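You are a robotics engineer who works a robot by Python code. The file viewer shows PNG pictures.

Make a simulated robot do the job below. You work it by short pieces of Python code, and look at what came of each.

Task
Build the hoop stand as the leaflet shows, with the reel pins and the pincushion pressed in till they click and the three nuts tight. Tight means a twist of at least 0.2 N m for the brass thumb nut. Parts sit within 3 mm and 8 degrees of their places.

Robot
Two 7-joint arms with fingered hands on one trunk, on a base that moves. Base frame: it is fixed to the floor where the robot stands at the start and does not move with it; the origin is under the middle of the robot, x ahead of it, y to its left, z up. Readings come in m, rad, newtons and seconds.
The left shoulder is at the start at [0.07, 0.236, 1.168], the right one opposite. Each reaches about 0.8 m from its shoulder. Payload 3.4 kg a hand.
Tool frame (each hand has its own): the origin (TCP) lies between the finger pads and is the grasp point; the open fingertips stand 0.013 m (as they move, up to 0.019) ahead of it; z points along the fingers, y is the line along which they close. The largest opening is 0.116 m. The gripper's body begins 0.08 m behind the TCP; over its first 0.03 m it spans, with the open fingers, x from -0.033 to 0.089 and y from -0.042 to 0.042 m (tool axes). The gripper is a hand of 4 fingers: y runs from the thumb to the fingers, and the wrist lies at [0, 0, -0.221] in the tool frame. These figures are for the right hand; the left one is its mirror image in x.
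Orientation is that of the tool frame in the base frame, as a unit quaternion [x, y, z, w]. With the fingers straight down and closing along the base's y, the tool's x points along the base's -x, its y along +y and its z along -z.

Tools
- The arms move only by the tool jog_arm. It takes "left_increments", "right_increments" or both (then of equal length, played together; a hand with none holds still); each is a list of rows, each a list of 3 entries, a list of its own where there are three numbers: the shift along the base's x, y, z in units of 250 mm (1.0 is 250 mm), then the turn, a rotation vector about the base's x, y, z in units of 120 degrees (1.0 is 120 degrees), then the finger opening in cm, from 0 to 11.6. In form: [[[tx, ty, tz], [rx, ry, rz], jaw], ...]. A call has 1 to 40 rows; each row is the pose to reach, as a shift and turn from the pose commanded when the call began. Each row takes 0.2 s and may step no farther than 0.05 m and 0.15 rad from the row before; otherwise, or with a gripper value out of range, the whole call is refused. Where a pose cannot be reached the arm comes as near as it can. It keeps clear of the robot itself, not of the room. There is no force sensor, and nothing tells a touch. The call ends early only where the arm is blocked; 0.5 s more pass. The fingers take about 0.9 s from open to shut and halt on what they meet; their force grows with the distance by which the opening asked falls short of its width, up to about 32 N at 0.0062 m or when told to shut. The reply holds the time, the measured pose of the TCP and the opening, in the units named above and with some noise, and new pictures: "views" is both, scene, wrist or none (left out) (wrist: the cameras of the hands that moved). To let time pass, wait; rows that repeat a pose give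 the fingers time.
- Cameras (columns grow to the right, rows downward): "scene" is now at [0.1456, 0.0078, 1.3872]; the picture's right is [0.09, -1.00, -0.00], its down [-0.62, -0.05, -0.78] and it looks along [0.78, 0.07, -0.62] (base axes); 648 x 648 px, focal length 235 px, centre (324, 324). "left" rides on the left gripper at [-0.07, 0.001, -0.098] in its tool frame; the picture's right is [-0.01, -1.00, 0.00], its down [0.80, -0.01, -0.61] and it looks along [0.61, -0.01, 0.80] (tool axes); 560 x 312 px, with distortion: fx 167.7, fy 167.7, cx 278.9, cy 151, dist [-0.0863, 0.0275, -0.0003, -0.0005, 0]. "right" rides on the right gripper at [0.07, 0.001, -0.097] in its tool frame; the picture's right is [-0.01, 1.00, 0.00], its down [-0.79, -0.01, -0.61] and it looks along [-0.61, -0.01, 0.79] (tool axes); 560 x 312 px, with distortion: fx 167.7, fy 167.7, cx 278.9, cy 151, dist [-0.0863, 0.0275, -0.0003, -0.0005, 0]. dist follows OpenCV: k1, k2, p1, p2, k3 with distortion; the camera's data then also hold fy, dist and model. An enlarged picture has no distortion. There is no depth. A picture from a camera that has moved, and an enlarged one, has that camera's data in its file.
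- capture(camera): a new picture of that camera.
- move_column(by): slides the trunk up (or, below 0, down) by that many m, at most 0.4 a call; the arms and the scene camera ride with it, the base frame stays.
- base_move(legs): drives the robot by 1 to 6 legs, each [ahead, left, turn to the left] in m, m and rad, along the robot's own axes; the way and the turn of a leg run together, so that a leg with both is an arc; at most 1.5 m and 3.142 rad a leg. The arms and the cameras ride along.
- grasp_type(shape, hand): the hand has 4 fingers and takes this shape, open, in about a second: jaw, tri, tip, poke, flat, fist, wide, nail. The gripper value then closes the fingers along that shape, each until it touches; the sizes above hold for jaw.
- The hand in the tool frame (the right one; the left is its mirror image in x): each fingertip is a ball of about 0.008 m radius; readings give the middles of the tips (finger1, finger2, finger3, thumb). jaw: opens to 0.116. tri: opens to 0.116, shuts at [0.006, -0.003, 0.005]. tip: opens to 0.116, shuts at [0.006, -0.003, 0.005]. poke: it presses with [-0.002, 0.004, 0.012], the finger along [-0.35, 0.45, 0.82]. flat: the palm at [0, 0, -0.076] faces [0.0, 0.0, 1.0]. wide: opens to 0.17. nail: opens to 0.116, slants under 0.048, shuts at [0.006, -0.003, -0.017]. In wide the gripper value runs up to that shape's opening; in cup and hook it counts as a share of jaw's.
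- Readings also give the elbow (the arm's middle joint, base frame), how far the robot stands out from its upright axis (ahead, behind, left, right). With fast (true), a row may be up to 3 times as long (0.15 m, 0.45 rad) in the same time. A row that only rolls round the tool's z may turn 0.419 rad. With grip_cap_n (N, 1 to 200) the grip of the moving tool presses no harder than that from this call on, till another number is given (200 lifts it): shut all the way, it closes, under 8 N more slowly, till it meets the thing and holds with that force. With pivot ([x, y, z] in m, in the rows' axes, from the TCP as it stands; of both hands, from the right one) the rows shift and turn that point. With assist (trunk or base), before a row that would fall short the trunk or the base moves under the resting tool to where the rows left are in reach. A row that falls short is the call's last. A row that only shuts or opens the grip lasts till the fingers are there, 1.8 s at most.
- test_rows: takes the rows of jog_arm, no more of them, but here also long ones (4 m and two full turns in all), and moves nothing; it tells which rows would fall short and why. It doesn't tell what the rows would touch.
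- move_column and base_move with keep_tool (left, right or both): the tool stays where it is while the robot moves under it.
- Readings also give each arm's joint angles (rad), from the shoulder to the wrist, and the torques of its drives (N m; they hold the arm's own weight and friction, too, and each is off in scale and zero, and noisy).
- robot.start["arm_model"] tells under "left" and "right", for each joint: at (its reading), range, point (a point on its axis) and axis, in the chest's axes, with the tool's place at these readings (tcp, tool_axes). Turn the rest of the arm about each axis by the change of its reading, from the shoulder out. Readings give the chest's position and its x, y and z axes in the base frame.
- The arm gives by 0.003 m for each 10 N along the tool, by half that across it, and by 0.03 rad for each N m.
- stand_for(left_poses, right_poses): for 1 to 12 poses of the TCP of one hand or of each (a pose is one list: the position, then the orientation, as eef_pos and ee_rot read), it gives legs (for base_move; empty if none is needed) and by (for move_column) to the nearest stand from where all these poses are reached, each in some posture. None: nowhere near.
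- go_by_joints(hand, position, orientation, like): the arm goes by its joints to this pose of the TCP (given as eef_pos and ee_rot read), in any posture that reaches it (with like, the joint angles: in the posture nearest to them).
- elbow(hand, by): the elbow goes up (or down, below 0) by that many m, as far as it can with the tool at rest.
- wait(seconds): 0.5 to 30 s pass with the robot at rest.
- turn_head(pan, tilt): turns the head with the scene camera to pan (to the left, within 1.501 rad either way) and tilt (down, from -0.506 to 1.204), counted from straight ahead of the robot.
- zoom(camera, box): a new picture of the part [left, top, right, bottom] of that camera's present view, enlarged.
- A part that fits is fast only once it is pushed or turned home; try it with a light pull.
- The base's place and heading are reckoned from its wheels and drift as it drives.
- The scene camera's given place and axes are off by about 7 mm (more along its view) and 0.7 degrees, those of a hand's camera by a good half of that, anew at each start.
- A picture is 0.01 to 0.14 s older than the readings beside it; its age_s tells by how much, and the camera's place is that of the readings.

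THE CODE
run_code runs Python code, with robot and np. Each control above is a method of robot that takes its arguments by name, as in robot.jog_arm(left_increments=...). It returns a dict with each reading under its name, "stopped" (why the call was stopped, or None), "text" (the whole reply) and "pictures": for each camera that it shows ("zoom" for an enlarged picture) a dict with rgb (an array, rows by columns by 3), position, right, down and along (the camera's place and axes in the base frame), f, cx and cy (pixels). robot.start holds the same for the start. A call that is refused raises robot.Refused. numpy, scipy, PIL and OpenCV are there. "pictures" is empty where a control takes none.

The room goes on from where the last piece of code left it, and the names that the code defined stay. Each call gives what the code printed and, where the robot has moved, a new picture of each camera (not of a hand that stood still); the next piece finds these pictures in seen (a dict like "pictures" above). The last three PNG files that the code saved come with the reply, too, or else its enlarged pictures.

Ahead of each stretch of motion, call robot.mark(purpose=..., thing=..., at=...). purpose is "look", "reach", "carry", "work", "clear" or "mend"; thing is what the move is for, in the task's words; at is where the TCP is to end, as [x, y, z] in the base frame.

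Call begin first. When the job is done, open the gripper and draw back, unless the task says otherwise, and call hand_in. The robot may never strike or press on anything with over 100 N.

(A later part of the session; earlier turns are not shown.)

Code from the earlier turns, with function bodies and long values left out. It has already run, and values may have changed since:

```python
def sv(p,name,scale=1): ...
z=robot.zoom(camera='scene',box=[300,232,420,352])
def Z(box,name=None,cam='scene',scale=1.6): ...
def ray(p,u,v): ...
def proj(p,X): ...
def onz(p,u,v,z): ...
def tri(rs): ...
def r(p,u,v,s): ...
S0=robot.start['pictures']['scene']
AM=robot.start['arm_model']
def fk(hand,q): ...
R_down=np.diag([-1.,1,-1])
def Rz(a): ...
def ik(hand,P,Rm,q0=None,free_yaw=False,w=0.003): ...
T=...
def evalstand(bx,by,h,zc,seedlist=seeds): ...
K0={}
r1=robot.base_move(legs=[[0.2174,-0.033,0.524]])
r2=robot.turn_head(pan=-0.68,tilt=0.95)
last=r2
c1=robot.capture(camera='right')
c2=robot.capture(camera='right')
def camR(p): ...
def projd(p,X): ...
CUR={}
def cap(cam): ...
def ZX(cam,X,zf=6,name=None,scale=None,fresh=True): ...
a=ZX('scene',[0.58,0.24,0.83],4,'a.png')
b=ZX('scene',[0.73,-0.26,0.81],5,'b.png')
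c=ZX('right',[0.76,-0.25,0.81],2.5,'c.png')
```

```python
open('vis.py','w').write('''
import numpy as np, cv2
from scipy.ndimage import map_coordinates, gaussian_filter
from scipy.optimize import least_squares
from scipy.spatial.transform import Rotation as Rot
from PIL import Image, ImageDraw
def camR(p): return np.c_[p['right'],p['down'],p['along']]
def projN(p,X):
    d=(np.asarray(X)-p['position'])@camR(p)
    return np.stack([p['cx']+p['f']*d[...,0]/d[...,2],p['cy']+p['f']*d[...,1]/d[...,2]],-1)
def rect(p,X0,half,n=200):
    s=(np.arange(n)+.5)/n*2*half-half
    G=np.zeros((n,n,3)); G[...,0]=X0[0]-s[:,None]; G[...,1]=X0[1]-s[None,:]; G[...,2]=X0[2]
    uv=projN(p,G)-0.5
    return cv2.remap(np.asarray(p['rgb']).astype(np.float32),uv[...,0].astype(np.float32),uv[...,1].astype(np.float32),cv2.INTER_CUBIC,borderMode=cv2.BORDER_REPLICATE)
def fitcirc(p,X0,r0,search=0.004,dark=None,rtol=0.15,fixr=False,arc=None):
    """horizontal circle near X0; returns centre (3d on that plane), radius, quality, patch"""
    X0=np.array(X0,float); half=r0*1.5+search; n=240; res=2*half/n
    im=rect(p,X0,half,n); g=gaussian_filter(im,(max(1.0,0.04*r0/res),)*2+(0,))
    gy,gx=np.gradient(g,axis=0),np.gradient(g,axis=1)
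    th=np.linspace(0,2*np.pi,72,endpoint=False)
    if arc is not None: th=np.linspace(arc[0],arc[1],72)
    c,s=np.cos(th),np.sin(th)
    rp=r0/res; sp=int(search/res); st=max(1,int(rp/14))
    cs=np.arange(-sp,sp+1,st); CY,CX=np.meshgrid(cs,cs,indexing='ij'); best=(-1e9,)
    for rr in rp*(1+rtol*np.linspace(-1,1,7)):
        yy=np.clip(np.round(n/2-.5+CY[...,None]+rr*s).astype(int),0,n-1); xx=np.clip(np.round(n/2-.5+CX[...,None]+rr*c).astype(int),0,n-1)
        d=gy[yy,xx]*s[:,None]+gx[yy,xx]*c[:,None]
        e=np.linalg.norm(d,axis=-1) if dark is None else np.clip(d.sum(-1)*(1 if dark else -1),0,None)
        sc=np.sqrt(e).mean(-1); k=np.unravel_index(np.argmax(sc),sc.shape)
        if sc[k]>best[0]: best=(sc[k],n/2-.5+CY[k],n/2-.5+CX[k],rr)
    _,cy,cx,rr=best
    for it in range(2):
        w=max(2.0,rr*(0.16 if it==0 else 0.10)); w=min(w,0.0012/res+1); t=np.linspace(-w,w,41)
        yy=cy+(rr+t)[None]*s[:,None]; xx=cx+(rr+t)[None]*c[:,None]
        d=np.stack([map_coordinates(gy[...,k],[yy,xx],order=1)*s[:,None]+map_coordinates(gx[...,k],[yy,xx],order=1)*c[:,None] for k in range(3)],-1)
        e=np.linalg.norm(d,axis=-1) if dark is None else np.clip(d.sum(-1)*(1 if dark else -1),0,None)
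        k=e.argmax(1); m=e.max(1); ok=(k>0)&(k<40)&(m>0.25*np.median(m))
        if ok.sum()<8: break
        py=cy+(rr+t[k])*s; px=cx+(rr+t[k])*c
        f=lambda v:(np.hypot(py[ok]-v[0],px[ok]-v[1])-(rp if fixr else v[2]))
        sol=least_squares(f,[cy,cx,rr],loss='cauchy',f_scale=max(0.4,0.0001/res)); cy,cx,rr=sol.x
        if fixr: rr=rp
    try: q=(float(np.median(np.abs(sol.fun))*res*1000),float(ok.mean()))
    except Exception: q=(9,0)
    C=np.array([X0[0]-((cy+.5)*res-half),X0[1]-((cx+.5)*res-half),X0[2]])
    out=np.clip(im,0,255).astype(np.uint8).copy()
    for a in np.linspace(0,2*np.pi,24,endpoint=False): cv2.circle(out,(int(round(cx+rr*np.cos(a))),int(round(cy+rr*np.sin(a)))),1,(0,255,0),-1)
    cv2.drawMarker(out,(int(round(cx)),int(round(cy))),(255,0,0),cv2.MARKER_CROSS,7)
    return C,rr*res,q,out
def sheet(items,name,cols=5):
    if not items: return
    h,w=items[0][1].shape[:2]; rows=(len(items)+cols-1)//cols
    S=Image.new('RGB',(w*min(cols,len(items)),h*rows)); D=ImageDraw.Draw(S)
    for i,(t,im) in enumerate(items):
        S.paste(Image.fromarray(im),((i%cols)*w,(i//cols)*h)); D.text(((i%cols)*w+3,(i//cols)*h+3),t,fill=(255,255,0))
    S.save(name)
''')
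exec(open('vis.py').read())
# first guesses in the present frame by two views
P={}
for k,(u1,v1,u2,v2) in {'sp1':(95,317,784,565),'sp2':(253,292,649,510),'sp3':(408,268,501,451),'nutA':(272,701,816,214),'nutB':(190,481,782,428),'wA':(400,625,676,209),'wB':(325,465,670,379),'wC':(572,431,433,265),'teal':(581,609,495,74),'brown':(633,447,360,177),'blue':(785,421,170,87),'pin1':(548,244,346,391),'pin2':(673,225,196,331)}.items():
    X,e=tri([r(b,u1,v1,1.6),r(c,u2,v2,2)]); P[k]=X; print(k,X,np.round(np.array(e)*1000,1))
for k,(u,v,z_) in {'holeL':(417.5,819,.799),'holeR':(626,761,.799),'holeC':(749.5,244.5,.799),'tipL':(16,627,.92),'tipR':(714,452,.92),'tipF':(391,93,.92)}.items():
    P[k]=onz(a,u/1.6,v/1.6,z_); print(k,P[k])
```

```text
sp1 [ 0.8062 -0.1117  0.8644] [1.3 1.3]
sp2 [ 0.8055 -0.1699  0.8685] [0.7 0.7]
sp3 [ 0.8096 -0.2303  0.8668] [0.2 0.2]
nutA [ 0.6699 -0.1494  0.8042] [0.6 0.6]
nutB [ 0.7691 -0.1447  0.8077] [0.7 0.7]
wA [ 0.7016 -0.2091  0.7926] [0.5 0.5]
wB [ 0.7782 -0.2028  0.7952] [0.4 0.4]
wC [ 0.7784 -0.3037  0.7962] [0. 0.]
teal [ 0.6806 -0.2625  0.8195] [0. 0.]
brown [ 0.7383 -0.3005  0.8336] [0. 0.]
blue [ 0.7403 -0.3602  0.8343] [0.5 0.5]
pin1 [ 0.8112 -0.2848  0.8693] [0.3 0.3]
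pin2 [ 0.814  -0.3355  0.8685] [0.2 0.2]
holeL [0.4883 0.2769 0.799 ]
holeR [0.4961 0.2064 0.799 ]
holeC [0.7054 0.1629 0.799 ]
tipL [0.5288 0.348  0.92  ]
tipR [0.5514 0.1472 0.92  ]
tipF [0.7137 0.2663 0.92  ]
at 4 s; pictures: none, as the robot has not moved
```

```python
RAD={'holeL':.0033,'holeR':.0033,'holeC':.0045,'sp1':.0036,'sp2':.0036,'sp3':.0036,'nutA':.0033,'nutB':.0033,'wA':.010,'wB':.010,'wC':.010,'teal':.0036,'pink':.0036,'purple':.0036,'brown':.0036,'blue':.0036,'tipL':.0022,'tipR':.0022,'tipF':.0022}
DARK={k:True for k in RAD}
for k in ('wA','wB','wC','tipL','tipR','tipF'): DARK[k]=None
P['pink']=np.array([0.535,-0.112,0.816]);P['purple']=np.array([0.518,-0.2485,0.816])
MOUNT={'right':np.zeros(6),'left':np.zeros(6),'scene':np.zeros(6)}
VIEWS={};OBS=[];DV={}
def vkey(p): return (p['cam'],)+tuple(np.round(p['position'],4))+tuple(np.round(p['along'],4))
def corr(p,usedv=True):
    m=MOUNT[p['cam']]; R=camR(p); U,_,Vt=np.linalg.svd(R); R=U@Vt
    pos=p['position']+R@m[:3]; R2=R@Rot.from_rotvec(m[3:]).as_matrix()
    k=vkey(p)
    if usedv and k in DV: pos=pos+DV[k][:3]; R2=Rot.from_rotvec(DV[k][3:]).as_matrix()@R2
    q=dict(p); q.update(position=pos,right=R2[:,0],down=R2[:,1],along=R2[:,2]); return q
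def addobs(p,name,uv,sig=0.6):
    k=vkey(p); R=camR(p); U,_,Vt=np.linalg.svd(R)
    VIEWS[k]=(p['cam'],np.array(p['position']),U@Vt)
    global OBS
    OBS=[o for o in OBS if not(o[0]==k and o[1]==name)]
    OBS.append((k,name,np.array([(uv[0]-p['cx'])/p['f'],(uv[1]-p['cy'])/p['f']]),sig/1000))
PEND=[]
def survey(cam,names,search=0.006,zf=6,fname=None,pend=True):
    global PEND
    cap(cam); items=[]
    for n in names:
        H,W=CUR[cam]['rgb'].shape[:2]; p0=dict(CUR[cam]);p0['cam']=cam
        d=(P[n]-p0['position'])@camR(p0); u,v=projd(corr(p0),P[n])
        if d[2]<=0 or not(3<u<W-3 and 3<v<H-3): continue
        z=ZX(cam,P[n],zf,fresh=False); pc=corr(z)
        C,rr,q,im=fitcirc(pc,P[n],RAD[n],search,DARK.get(n))
        PEND.append((z,n,projN(pc,C))); 
        items.append((f'{len(PEND)-1} {cam[0]} {n} r{rr*1000:.2f} q{q[0]:.2f} {q[1]:.1f}\n d {((C-P[n])*1000)[:2].round(1)}',im))
    if fname: sheet(items,fname)
    return items
def commit(skip=(),only=None):
    global PEND
    for i,(z,n,uv) in enumerate(PEND):
        if i in skip or (only is not None and i not in only): continue
        addobs(z,n,uv)
    PEND=[]
allp=list(RAD)
survey('scene',[n for n in allp if n!='purple'],fname='a.png'); survey('right',allp,search=0.008,fname='b.png'); _=survey('left',['holeC','tipF','tipL','nutA','nutB','teal','pink','purple'],search=0.008,fname='c.png')
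```

```text
at 4 s; pictures: a.png, b.png, c.png
```

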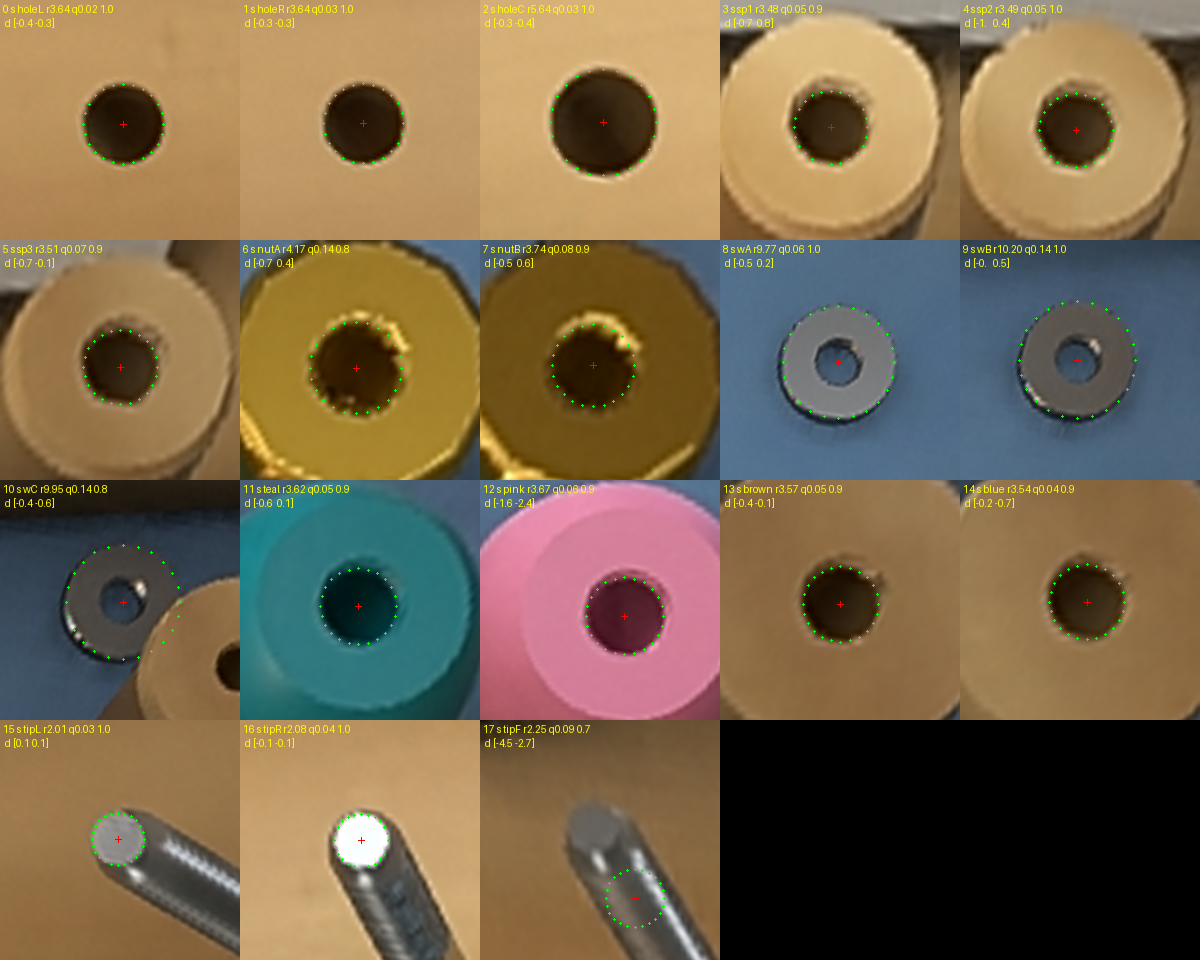

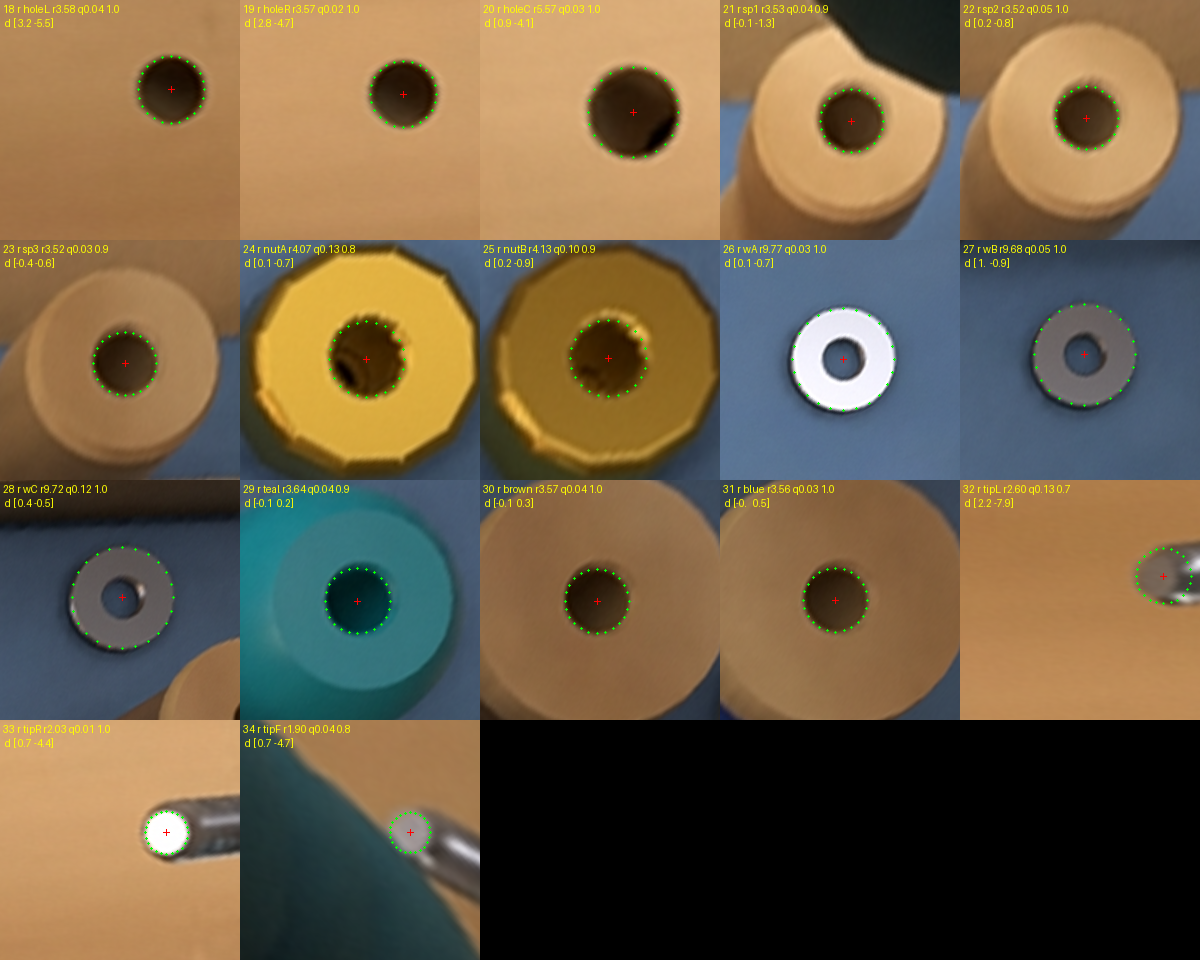

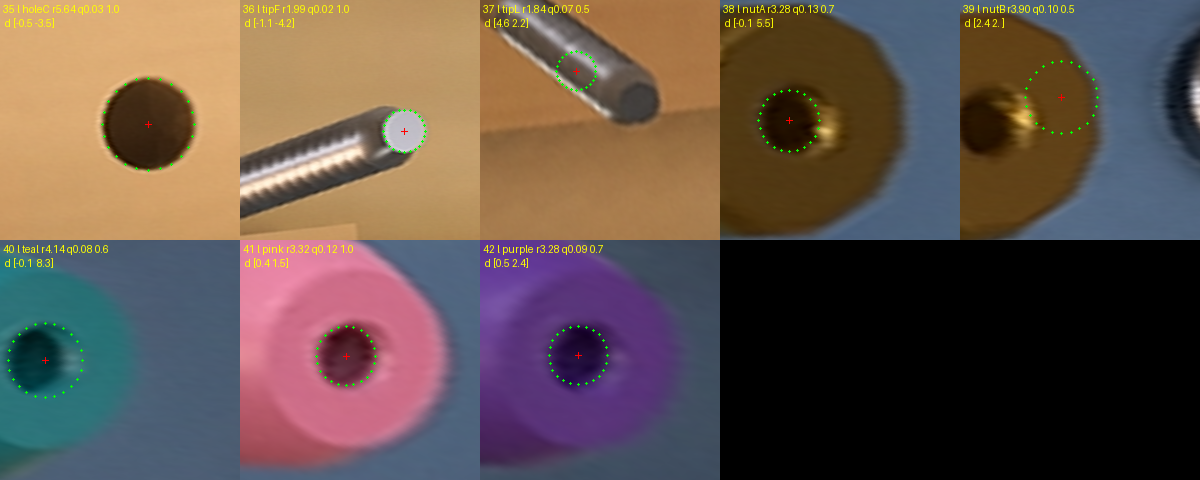

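```python
commit(skip=(6,7,9,10,17,24,25,32,37,38,39,40,41,42))
PRI={'right':(.004,.007),'left':(.004,.007),'scene':(.007,.012)}
def BA(verbose=True,extra=None):
    names=sorted({o[1] for o in OBS}); vk=list({o[0] for o in OBS}); cams=['right','left','scene']
    ni={n:i for i,n in enumerate(names)}; vi={k:i for i,k in enumerate(vk)}
    V=np.array([vi[o[0]] for o in OBS]);N=np.array([ni[o[1]] for o in OBS]);XY=np.array([o[2] for o in OBS]);SG=np.array([o[3] for o in OBS])
    VC=np.array([cams.index(VIEWS[k][0]) for k in vk]);VP=np.array([VIEWS[k][1] for k in vk]);VR=np.array([VIEWS[k][2] for k in vk])
    P0=np.array([P[n] for n in names])
    pri=np.array([[PRI[c][0]]*3+[PRI[c][1]]*3 for c in cams])
    dvs=np.array([[.0004]*3+[.0012]*3 if VIEWS[k][0]!='scene' else [.0008]*3+[.002]*3 for k in vk])
    def un(x): return x[:18].reshape(3,6),x[18:18+6*len(vk)].reshape(-1,6),x[18+6*len(vk):].reshape(-1,3)
    def res(x):
        m,dv,X=un(x)
        pos=VP+np.einsum('vij,vj->vi',VR,m[VC,:3])+dv[:,:3]
        R=Rot.from_rotvec(dv[:,3:]).as_matrix()@VR@Rot.from_rotvec(m[VC,3:]).as_matrix()
        d=np.einsum('oji,oj->oi',R[V],X[N]-pos[V])
        e=(d[:,:2]/d[:,2:]-XY)/np.sqrt(SG[:,None]**2+(0.00012/d[:,2:])**2)
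        ex=[]
        D={n:X[i] for n,i in ni.items()}
        for grp in SAMEZ:
            g=[D[n][2] for n in grp if n in D]
            if len(g)>1: ex+=list((np.array(g)-np.mean(g))/0.00015)
        return np.r_[e.ravel(),(m/pri).ravel(),(dv/dvs).ravel(),((X-P0)/0.05).ravel(),ex]
    x0=np.r_[np.array([MOUNT[c] for c in cams]).ravel(),np.array([DV.get(k,np.zeros(6)) for k in vk]).ravel(),P0.ravel()]
    s=least_squares(res,x0,loss='soft_l1',f_scale=2.5,x_scale=1e-3)
    m,dv,X=un(s.x)
    for i,c in enumerate(cams): MOUNT[c]=m[i]
    for k,i in vi.items(): DV[k]=dv[i]
    sd=np.sqrt(np.diag(np.linalg.inv(s.jac.T@s.jac))); ms,_,Xs=un(sd)
    for n,i in ni.items(): P[n]=X[i].copy()
    e=np.linalg.norm(s.fun[:2*len(OBS)].reshape(-1,2),axis=1)
    if verbose:
        print('n',len(OBS),'rms',np.sqrt((e**2).mean()).round(2),'worst',[(OBS[i][0][0],OBS[i][1],round(e[i],1)) for i in np.argsort(-e)[:4]])
        for i,c in enumerate(cams): print(c,(m[i]*1000).round(1),'+-',(ms[i]*1000).round(1))
        if verbose!=2:
            for n,i in ni.items(): print(n,X[i],(Xs[i]*1000).round(1))
    return e
SAMEZ=[('holeL','holeR','holeC'),('tipL','tipR','tipF'),('sp1','sp2','sp3'),('wA','wB','wC'),('brown','blue'),('teal','pink','purple'),('nutA','nutB','nutC')]
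RAD.update(holeL=.0036,holeR=.0036,holeC=.0056,tipL=.002,tipR=.002,tipF=.002,wA=.0097,wB=.0097,wC=.0097)
_=BA()
def Rpose(yaw,tilt=0): return Rz(np.radians(yaw))@R_down@Rot.from_rotvec([0,np.radians(tilt),0]).as_matrix()
CMD={'left':dict(p=np.array([0.5718,0.4503,1.015]),yaw=29.66,tilt=0.,g=11.6),'right':dict(p=np.array([0.6259,0.0316,1.118]),yaw=29.66,tilt=0.,g=11.6)}
def plan(hand,vias,vmax=0.045,v0=0.015,v1=0.012,wmax=0.14,blend=0.04,gmax=2.5):
    c=CMD[hand]; S=[np.r_[c['p'],c['yaw'],c['tilt'],c['g']]]
    for v in vias:
        s=S[-1].copy()
        if 'p' in v: s[:3]=v['p']
        if 'd' in v: s[:3]+=v['d']
        for i,k in ((3,'yaw'),(4,'tilt'),(5,'g')):
            if k in v: s[i]=v[k]
        S.append(s)
    S=np.array(S); pts=[S[0]]
    for i in range(1,len(S)):
        if i<len(S)-1:
            bl=vias[i-1].get('blend',blend)
            l0=np.linalg.norm(S[i,:3]-S[i-1,:3]);l1=np.linalg.norm(S[i+1,:3]-S[i,:3])
            f0=min(.5,bl/l0) if l0>1e-6 else 0; f1=min(.5,bl/l1) if l1>1e-6 else 0
            A=S[i]+(S[i-1]-S[i])*f0;B=S[i]+(S[i+1]-S[i])*f1
            st=pts[-1]; pts+=[st+(A-st)*t for t in np.linspace(0,1,80)[1:]]
            pts+=[(1-t)**2*A+2*t*(1-t)*S[i]+t*t*B for t in np.linspace(0,1,40)[1:]]
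        else:
            st=pts[-1]; pts+=[st+(S[i]-st)*t for t in np.linspace(0,1,80)[1:]]
    pts=np.array(pts); d=np.diff(pts,axis=0); ds=np.linalg.norm(d[:,:3],axis=1); s=np.cumsum(ds)-ds/2; L=ds.sum()
    v=np.minimum(vmax,np.minimum(np.sqrt(v0**2+0.02*s),np.sqrt(v1**2+0.015*(L-s))))
    cost=np.maximum(np.maximum(ds/v,np.radians(np.hypot(d[:,3],d[:,4]))/wmax),np.abs(d[:,5])/gmax)+1e-9
    cc=np.r_[0,np.cumsum(cost)]; n=max(1,int(np.ceil(cc[-1]-1e-6)))
    return np.array([[np.interp(t,cc,pts[:,k]) for k in range(6)] for t in np.linspace(0,cc[-1],n+1)[1:]])
def torows(hand,W):
    c=CMD[hand]; R0=Rpose(c['yaw'],c['tilt']); rows=[]
    for w in W:
        if abs(w[4]-c['tilt'])<1e-9: rv=np.array([0,0,np.radians(w[3]-c['yaw'])])
        else: rv=Rot.from_matrix(Rpose(w[3],w[4])@R0.T).as_rotvec()
        rows.append([[float(x) for x in (w[:3]-c['p'])/0.25],[float(x) for x in rv/np.radians(120)],float(w[5])])
    return rows
def test(hand,W): print(robot.test_rows(**{hand+'_increments':torows(hand,W)})['text'])
def yawof(q):
    R=Rot.from_quat(q).as_matrix(); return np.degrees(np.arctan2(-R[1,0],-R[0,0]))
def status(r,hand='right'):
    c=CMD[hand]; e=np.array(r[hand+'_eef_pos'])-c['p']; er=Rot.from_matrix(Rot.from_quat(r[hand+'_ee_rot']).as_matrix()@Rpose(c['yaw'],c['tilt']).T).as_rotvec()
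    print(f"t={r['time_s']} stop={r['stopped']} {hand} pos={r[hand+'_eef_pos']} err_mm={(e*1000).round(1)} rot_mrad={(er*1000).round(0)} w={r[hand+'_gripper_width']} q={r[hand+'_joint angles']} tq={r[hand+'_joint torques']} chest_z={r['chest position'][2]}")
LOG=[]
def run(hand,W,quiet=False,**kw):
    global last
    W=np.array(W)
    for i in range(0,len(W),40):
        Wi=W[i:i+40]
        r=robot.jog_arm(**{hand+'_increments':torows(hand,Wi)},**kw); last=r; w=Wi[-1]
        CMD[hand]=dict(p=w[:3].copy(),yaw=float(w[3]),tilt=float(w[4]),g=float(w[5]))
        LOG.append((hand,dict(CMD[hand]),{k:v for k,v in r.items() if k not in('pictures','text')}))
        if r['stopped']: print('STOPPED',r['text']); raise RuntimeError('stopped')
    if not quiet: status(r,hand)
    return r
WL=plan('left',[dict(p=[0.53,0.49,0.96],yaw=100,tilt=35)]); print(len(WL)); test('left',WL)
def tochest(Pw,Rw):
    Rc=np.array(last['chest axes']).T; return Rc.T@(np.array(Pw)-last['chest position']),Rc.T@Rw
def ikw(hand,Pw,Rw,q0,q1=None):
    Pc,Rc=tochest(Pw,Rw); rg=np.array(AM[hand]['range']); q0=np.array(q0,float)
    def f(q):
        p,R,_=fk(hand,q); return np.r_[p-Pc,0.3*Rot.from_matrix(R@Rc.T).as_rotvec(),0.0005*(q-q0),0 if q1 is None else 0.05*(q[0]-q1)]
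    s=least_squares(f,np.clip(q0,rg[:,0]+.01,rg[:,1]-.01),bounds=(rg[:,0],rg[:,1])); return s.x,np.linalg.norm(s.fun[:6])
def fkw(hand,q):
    Rc=np.array(last['chest axes']).T; p,R,pts=fk(hand,q); c=np.array(last['chest position']); return Rc@p+c,Rc@R,[Rc@x+c for x in pts]
for q1 in (0.6,0.9,1.2,1.5):
    q,e=ikw('right',[0.811,-0.284,0.92],Rpose(90),[q1,1.2,-1.4,1.5,-1.6,1.3,0.3],q1); print(q.round(2),e,fkw('right',q)[2][3])
```

```text
n 29 rms 0.18 worst [('scene', 'holeC', np.float64(0.5)), ('right', 'holeC', np.float64(0.4)), ('scene', 'holeL', np.float64(0.3)), ('scene', 'sp3', np.float64(0.3))]
right [ 0.6  0.6 -0.7  3.6  3.5  0.1] +- [3.3 2.9 3.1 5.2 5.1 4.9]
left [-0.3  0.2 -1.1 -1.5 -2.5  0.5] +- [3.7 3.6 3.2 6.2 5.4 6.7]
scene [ 2.5  3.1  4.5  3.1 -1.4  2. ] +- [3.8 3.3 4.6 5.1 6.3 5.4]
blue [ 0.741  -0.3624  0.83  ] [4.4 7.1 5.2]
brown [ 0.7384 -0.3018  0.83  ] [4.2 6.3 5.2]
holeC [0.7039 0.1599 0.7995] [3.5 3.7 5.2]
holeL [0.4885 0.2728 0.7995] [3.5 3.9 5.2]
holeR [0.4961 0.2029 0.7995] [3.4 3.6 5.2]
pink [ 0.5326 -0.1143  0.8174] [3.3 4.5 5.2]
sp1 [ 0.8072 -0.1129  0.86  ] [4.4 4.7 5.3]
sp2 [ 0.8098 -0.1732  0.86  ] [4.6 5.3 5.3]
sp3 [ 0.8123 -0.2338  0.86  ] [4.8 5.9 5.3]
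teal [ 0.6796 -0.2627  0.8174] [3.8 5.9 5.2]
tipF [0.7122 0.2625 0.9206] [3.3 3.9 4. ]
tipL [0.5282 0.3429 0.9206] [3.3 4.1 4. ]
tipR [0.5502 0.1438 0.9206] [2.9 3.2 4. ]
wA [ 0.7003 -0.2091  0.7916] [3.8 5.5 5.6]
wB [ 0.7792 -0.204   0.7916] [4.3 5.6 5.6]
wC [ 0.7794 -0.306   0.7916] [4.6 6.7 5.6]
10
every row is in reach
left fingertips at the last pose, as now bent (base frame): [[0.462, 0.491, 0.945], [0.468, 0.46, 0.967], [0.598, 0.483, 0.967], [0.592, 0.514, 0.945]]
[ 0.6   1.74 -0.81  1.61 -1.44  1.36  0.43] 7.313148576701654e-07 [ 0.5288 -0.3833  1.2001]
[ 0.9   1.71 -1.06  1.61 -1.49  1.41  0.44] 7.040104211389692e-07 [ 0.5271 -0.3857  1.1864]
[ 1.2   1.69 -1.32  1.61 -1.53  1.45  0.44] 7.027599458876193e-07 [ 0.5261 -0.3869  1.1763]
[ 1.5   1.69 -1.59  1.61 -1.57  1.48  0.44] 7.032840180402542e-07 [ 0.5254 -0.3874  1.1675]
at 4 s; pictures: scene
```

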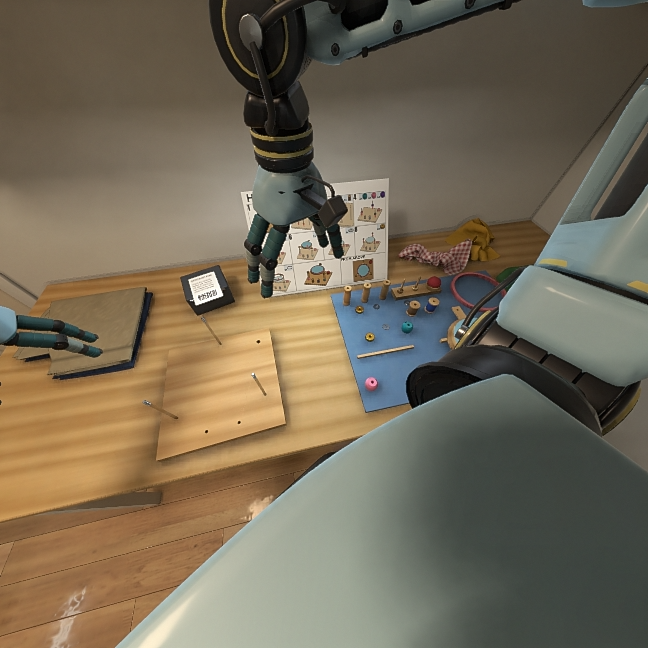

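```python
bc=corr(b)
print('leaflet BR',onz(bc,411/1.6,255/1.6,0.783))
S0z=dict(z['pictures']['zoom']);S0z['cam']='scene'
sc=dict(cap('scene'));sc['cam']='scene'
print('leaflet TR',tri([ray(corr(S0z),1006/1.6,154/1.6),ray(corr(sc),389,178)]),'TL',tri([ray(corr(S0z),43/1.6,140/1.6),ray(corr(sc),240,191)]),'BL',onz(corr(S0z),37/1.6,810/1.6,0.783))
qa=np.array(last['right_joint angles']); qb,e=ikw('right',[0.811,-0.285,0.92],Rpose(90),[1.4,1.69,-1.5,1.6,-1.6,1.4,0.4],1.4)
for t in np.linspace(0,1,9):
    p,R,pts=fkw('right',qa+(qb-qa)*t); print(p.round(3),R[:,2].round(2),'elbow',pts[3].round(2),'wrist',pts[5].round(2))
```

```text
leaflet BR [ 0.894  -0.2788  0.783 ]
leaflet TR (array([ 1.0076, -0.2567,  1.0644]), [0.0008425871088901706, 0.0008425871088902034]) TL (array([1.0593, 0.1585, 1.0384]), [0.0014885526787381392, 0.0014885526787380885]) BL [0.8845 0.1503 0.783 ]
[0.623 0.03  1.119] [-0. -0. -1.] elbow [ 0.52 -0.25  1.39] wrist [0.62 0.03 1.34]
[ 0.689 -0.029  1.143] [ 0.11  0.06 -0.99] elbow [ 0.5  -0.29  1.38] wrist [ 0.67 -0.04  1.36]
[ 0.736 -0.098  1.152] [ 0.18  0.1  -0.98] elbow [ 0.48 -0.33  1.35] wrist [ 0.7  -0.12  1.37]
[ 0.766 -0.166  1.139] [ 0.21  0.12 -0.97] elbow [ 0.47 -0.36  1.32] wrist [ 0.72 -0.19  1.35]
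[ 0.784 -0.221  1.107] [ 0.21  0.14 -0.97] elbow [ 0.47 -0.38  1.28] wrist [ 0.74 -0.25  1.32]
[ 0.793 -0.259  1.06 ] [ 0.17  0.14 -0.98] elbow [ 0.47 -0.4   1.25] wrist [ 0.76 -0.29  1.28]
[ 0.799 -0.278  1.008] [ 0.11  0.13 -0.99] elbow [ 0.48 -0.4   1.21] wrist [ 0.77 -0.31  1.23]
[ 0.804 -0.284  0.959] [ 0.05  0.08 -1.  ] elbow [ 0.5  -0.4   1.19] wrist [ 0.79 -0.3   1.18]
[ 0.811 -0.285  0.92 ] [-0.  0. -1.] elbow [ 0.53 -0.39  1.17] wrist [ 0.81 -0.28  1.14]
at 4 s; pictures: none, as the robot has not moved
```

```python
Sr1=r1['pictures']['scene']; sv(Sr1,'a.png',1.6); sv(S0,'b.png',1.6)
```

```text
at 4 s; pictures: a.png, b.png
```

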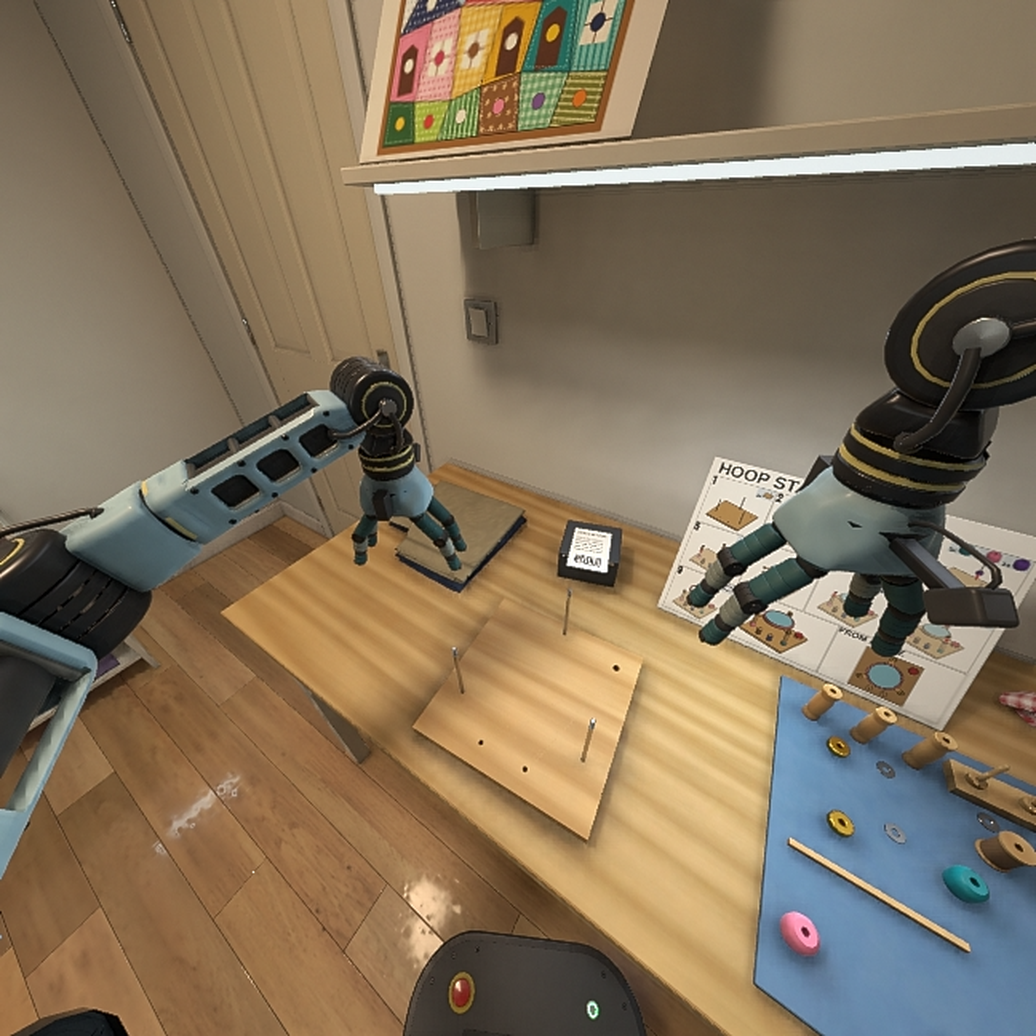

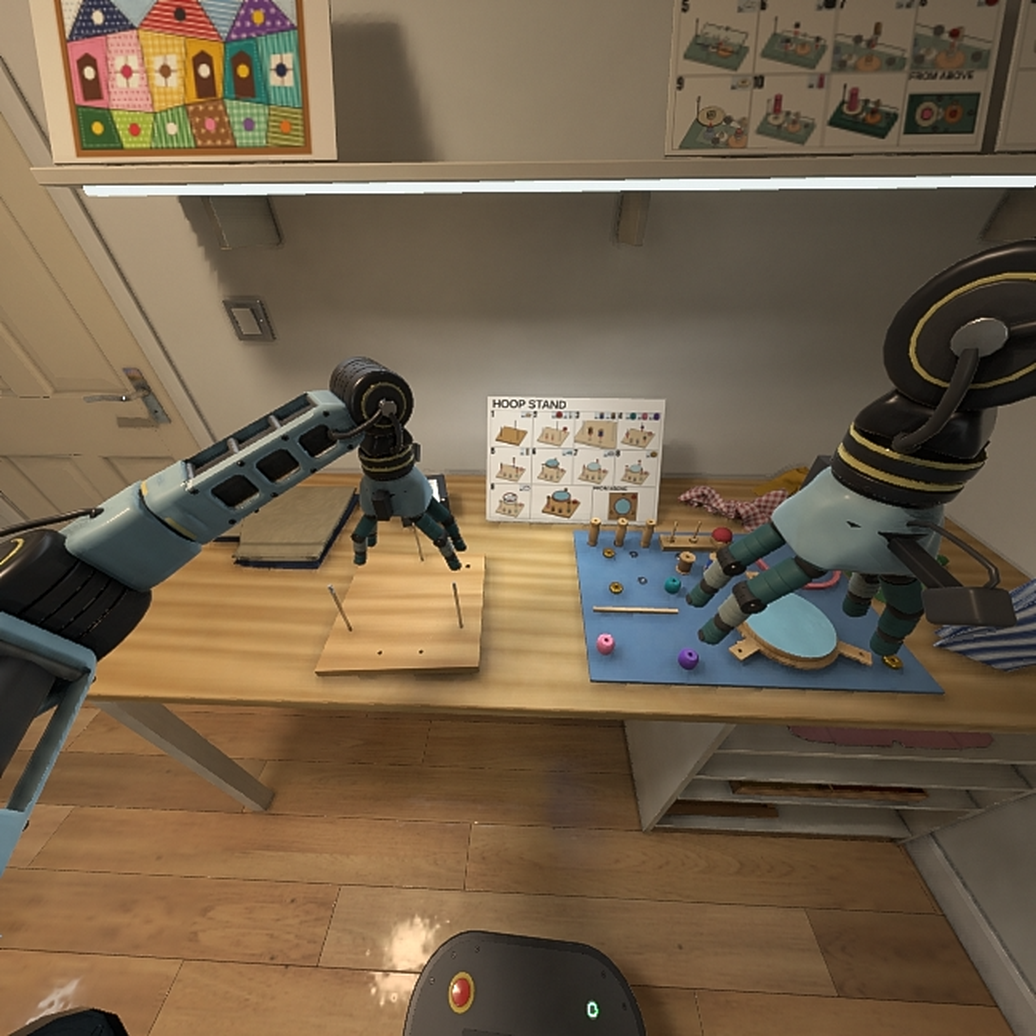

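```python
X,e=tri([ray(S0,31/1.6,168/1.6),ray(Sr1,342/1.6,169/1.6)]); print('shelf corner',X,e)
assert X[0]>0.82
robot.mark(purpose='reach',thing='reel pin',at=[0.811,-0.285,0.92])
r=robot.grasp_type(shape='tri',hand='right'); print(r['right_fingertips'],r['right_gripper_width'])
robot.mark(purpose='look',thing='base board',at=[0.53,0.49,0.96])
rowsR=[[[0,0,0],[0,0,0],float(g)] for g in np.maximum(np.linspace(11.6,1.0,len(WL)+1)[1:],3.0)]
r=robot.jog_arm(left_increments=torows('left',WL),right_increments=rowsR); last=r
w=WL[-1]; CMD['left']=dict(p=w[:3].copy(),yaw=w[3],tilt=w[4],g=w[5]); CMD['right']['g']=3.0
status(r,'left');status(r,'right'); print(r['right_fingertips'])
robot.mark(purpose='reach',thing='reel pin',at=[0.811,-0.285,0.92])
r=robot.go_by_joints(hand='right',position=[0.811,-0.285,0.92],orientation=[float(x) for x in Rot.from_matrix(Rpose(90)).as_quat()],like=[float(x) for x in qb]); last=r
CMD['right']=dict(p=np.array([0.811,-0.285,0.92]),yaw=90.,tilt=0.,g=3.0); status(r); print(r['text'])
```

```text
shelf corner [0.8672 0.8207 1.4504] [0.001808261544832772, 0.0018082615448331272]
[[0.0195, 0.0663, 0.005], [-0.0184, 0.0654, 0.0052], [-0.0189, -0.0654, 0.005], [0.0189, -0.0659, 0.005]] 0.116
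t=8.4 stop=None left pos=[0.529, 0.4901, 0.9599] err_mm=[-1.   0.1 -0.1] rot_mrad=[-4. -1.  4.] w=0.1157 q=[1.312, 0.948, -1.26, 1.309, -1.127, 1.621, 0.026] tq=[11.14, 2.35, 6.44, 0.99, 0.47, -0.03, -0.07] chest_z=1.1688
t=8.4 stop=None right pos=[0.6262, 0.0311, 1.119] err_mm=[ 0.3 -0.5  1. ] rot_mrad=[-1.  2. -0.] w=0.0298 q=[-0.138, 2.494, 0.545, 2.103, -0.642, 1.332, 2.32] tq=[6.44, 1.75, 3.67, -4.67, 0.05, 0.05, 0.03] chest_z=1.1688
[[0.0187, 0.0229, 0.0042], [-0.0188, 0.0229, 0.0048], [-0.0188, -0.0234, 0.0049], [0.0196, -0.0231, 0.0054]]
t=11.8 stop=None right pos=[0.8103, -0.2866, 0.9194] err_mm=[-0.7 -1.6 -0.6] rot_mrad=[ 3. -0. -6.] w=0.0298 q=[1.255, 1.705, -1.368, 1.621, -1.532, 1.456, 0.443] tq=[4.78, 3.6, 6.71, -0.36, 0.02, -0.02, 0.04] chest_z=1.1667
time_s: 11.8
left_eef_pos: [0.5287, 0.4887, 0.961]
left_ee_rot: [0.731, -0.612, 0.23, 0.195]
left_gripper_width: 0.1157
left_shape: jaw
left_fingertips: [[-0.0187, 0.0661, 0.005], [0.0192, 0.0663, 0.005], [0.0185, -0.0662, 0.0051], [-0.0194, -0.0664, 0.0052]]
left_joint angles: [1.316, 0.946, -1.258, 1.311, -1.127, 1.625, 0.03]
left_joint torques: [11.31, 2.32, 6.26, 0.94, 0.43, 0.08, -0.07]
left_elbow: [0.2135, 0.5328, 1.1294]
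right_eef_pos: [0.8103, -0.2866, 0.9194]
right_ee_rot: [-0.705, 0.709, 0.001, 0.001]
right_gripper_width: 0.0298
right_shape: tri
right_fingertips: [[0.0187, 0.0229, 0.0042], [-0.0188, 0.0229, 0.0048], [-0.0188, -0.0234, 0.0049], [0.0196, -0.0231, 0.0054]]
right_joint angles: [1.255, 1.705, -1.368, 1.621, -1.532, 1.456, 0.443]
right_joint torques: [4.78, 3.6, 6.71, -0.36, 0.02, -0.02, 0.04]
right_elbow: [0.5205, -0.3906, 1.1746]
trunk travel left (down, up): [-0.675, 0.265]
robot x, y, heading: [0.2161, 0.0229, 0.522]
stands out: [0.597, 0.263, 0.509, 0.652]
chest position: [0.2178, 0.0243, 1.1667]
chest axes: [[0.8689, 0.4949, -0.0022], [-0.4949, 0.8689, 0.0007], [0.0023, 0.0005, 1.0]]
head pan, tilt: [-0.681, 0.948]
at 12 s; pictures: scene, right, left
```

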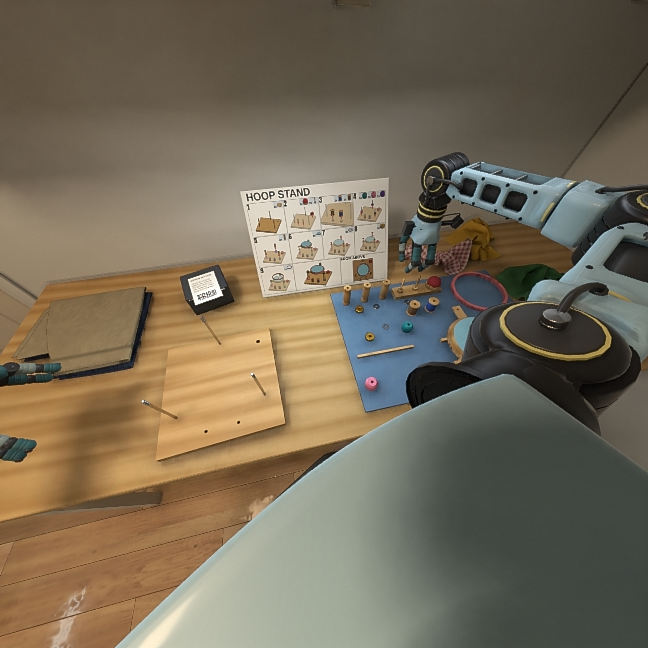

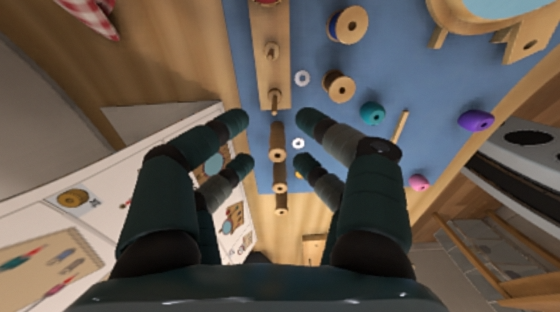

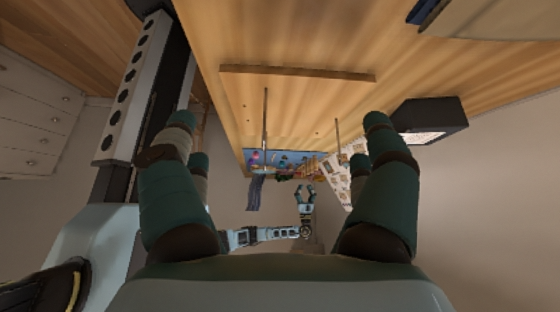

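```python
a=ZX('left',[0.81,-0.286,0.96],6,'a.png'); b=ZX('scene',[0.81,-0.286,0.93],6,'b.png'); c=ZX('right',[0.81,-0.286,0.90],2.5,'c.png')
```

```text
at 12 s; pictures: a.png, b.png, c.png
```

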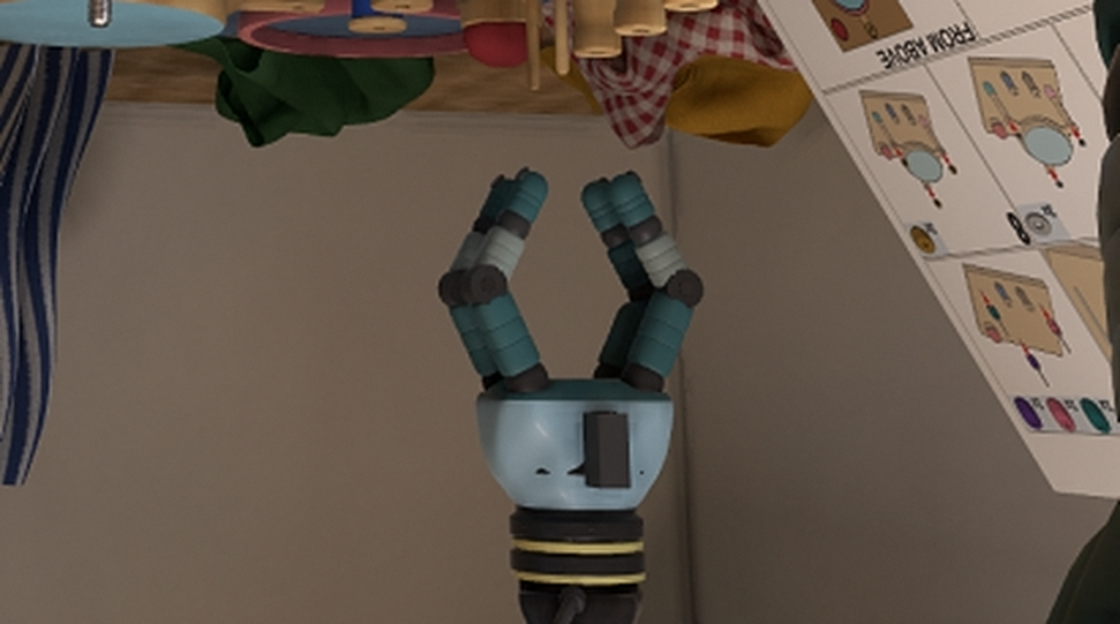

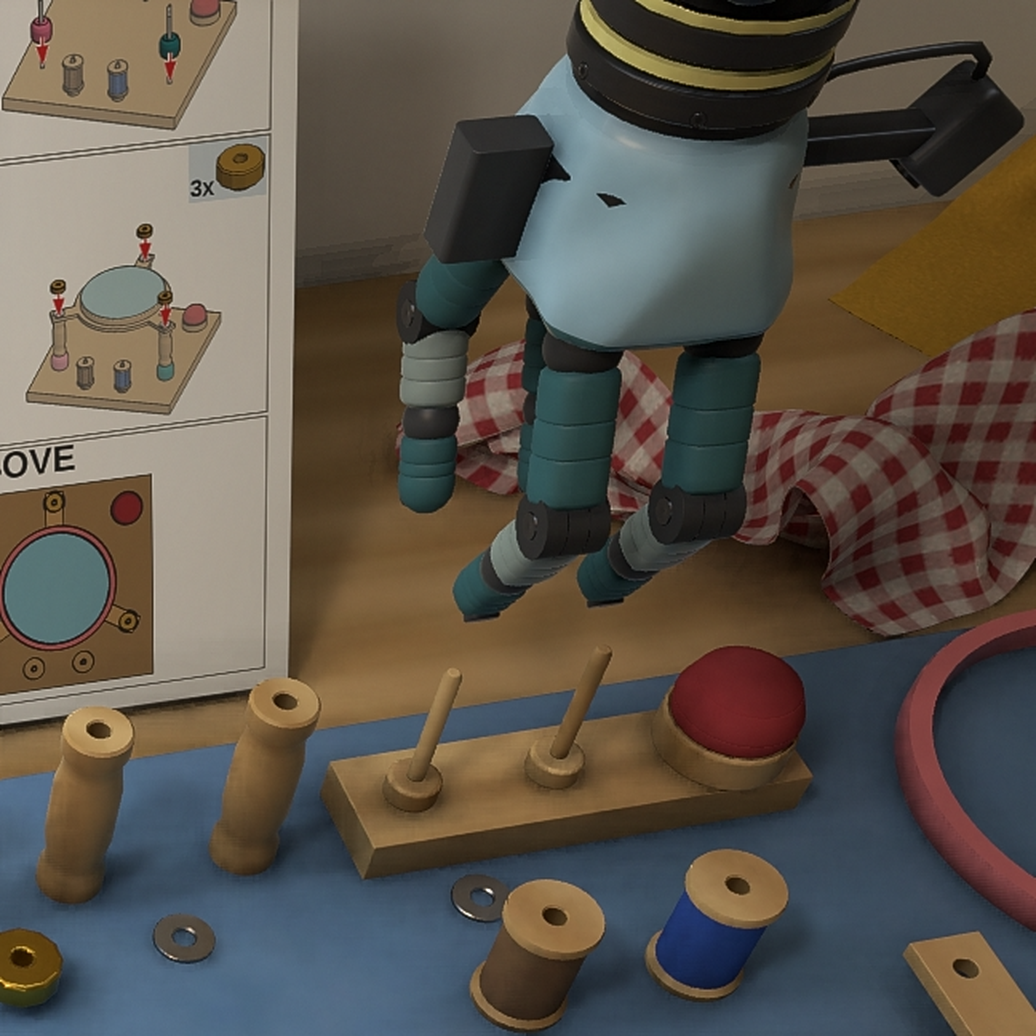

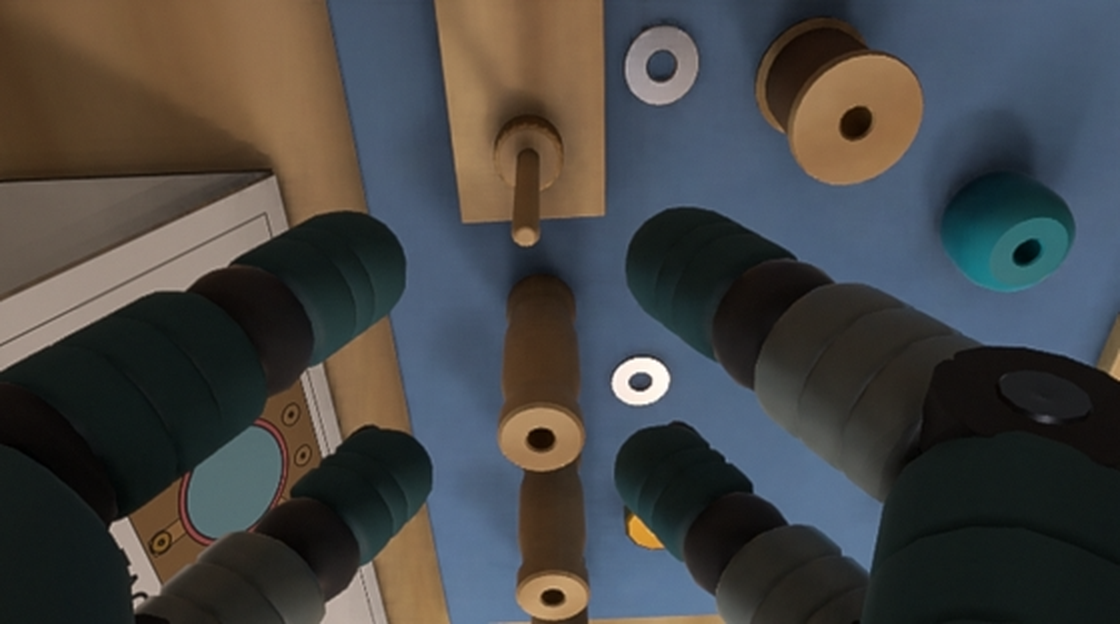

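```python
survey('right',['sp1','sp2','sp3','wA','wB','wC','teal','pink','purple','brown','blue'],search=0.006,fname='a.png'); survey('left',['holeL','holeR','holeC','tipL','tipR','tipF'],search=0.012,fname='b.png'); _=survey('scene',['holeL','holeR','holeC','tipL','tipR','sp1','sp2','sp3','wA','teal','pink','brown','blue'],search=0.003,fname='c.png')
```

```text
at 12 s; pictures: a.png, b.png, c.png
```

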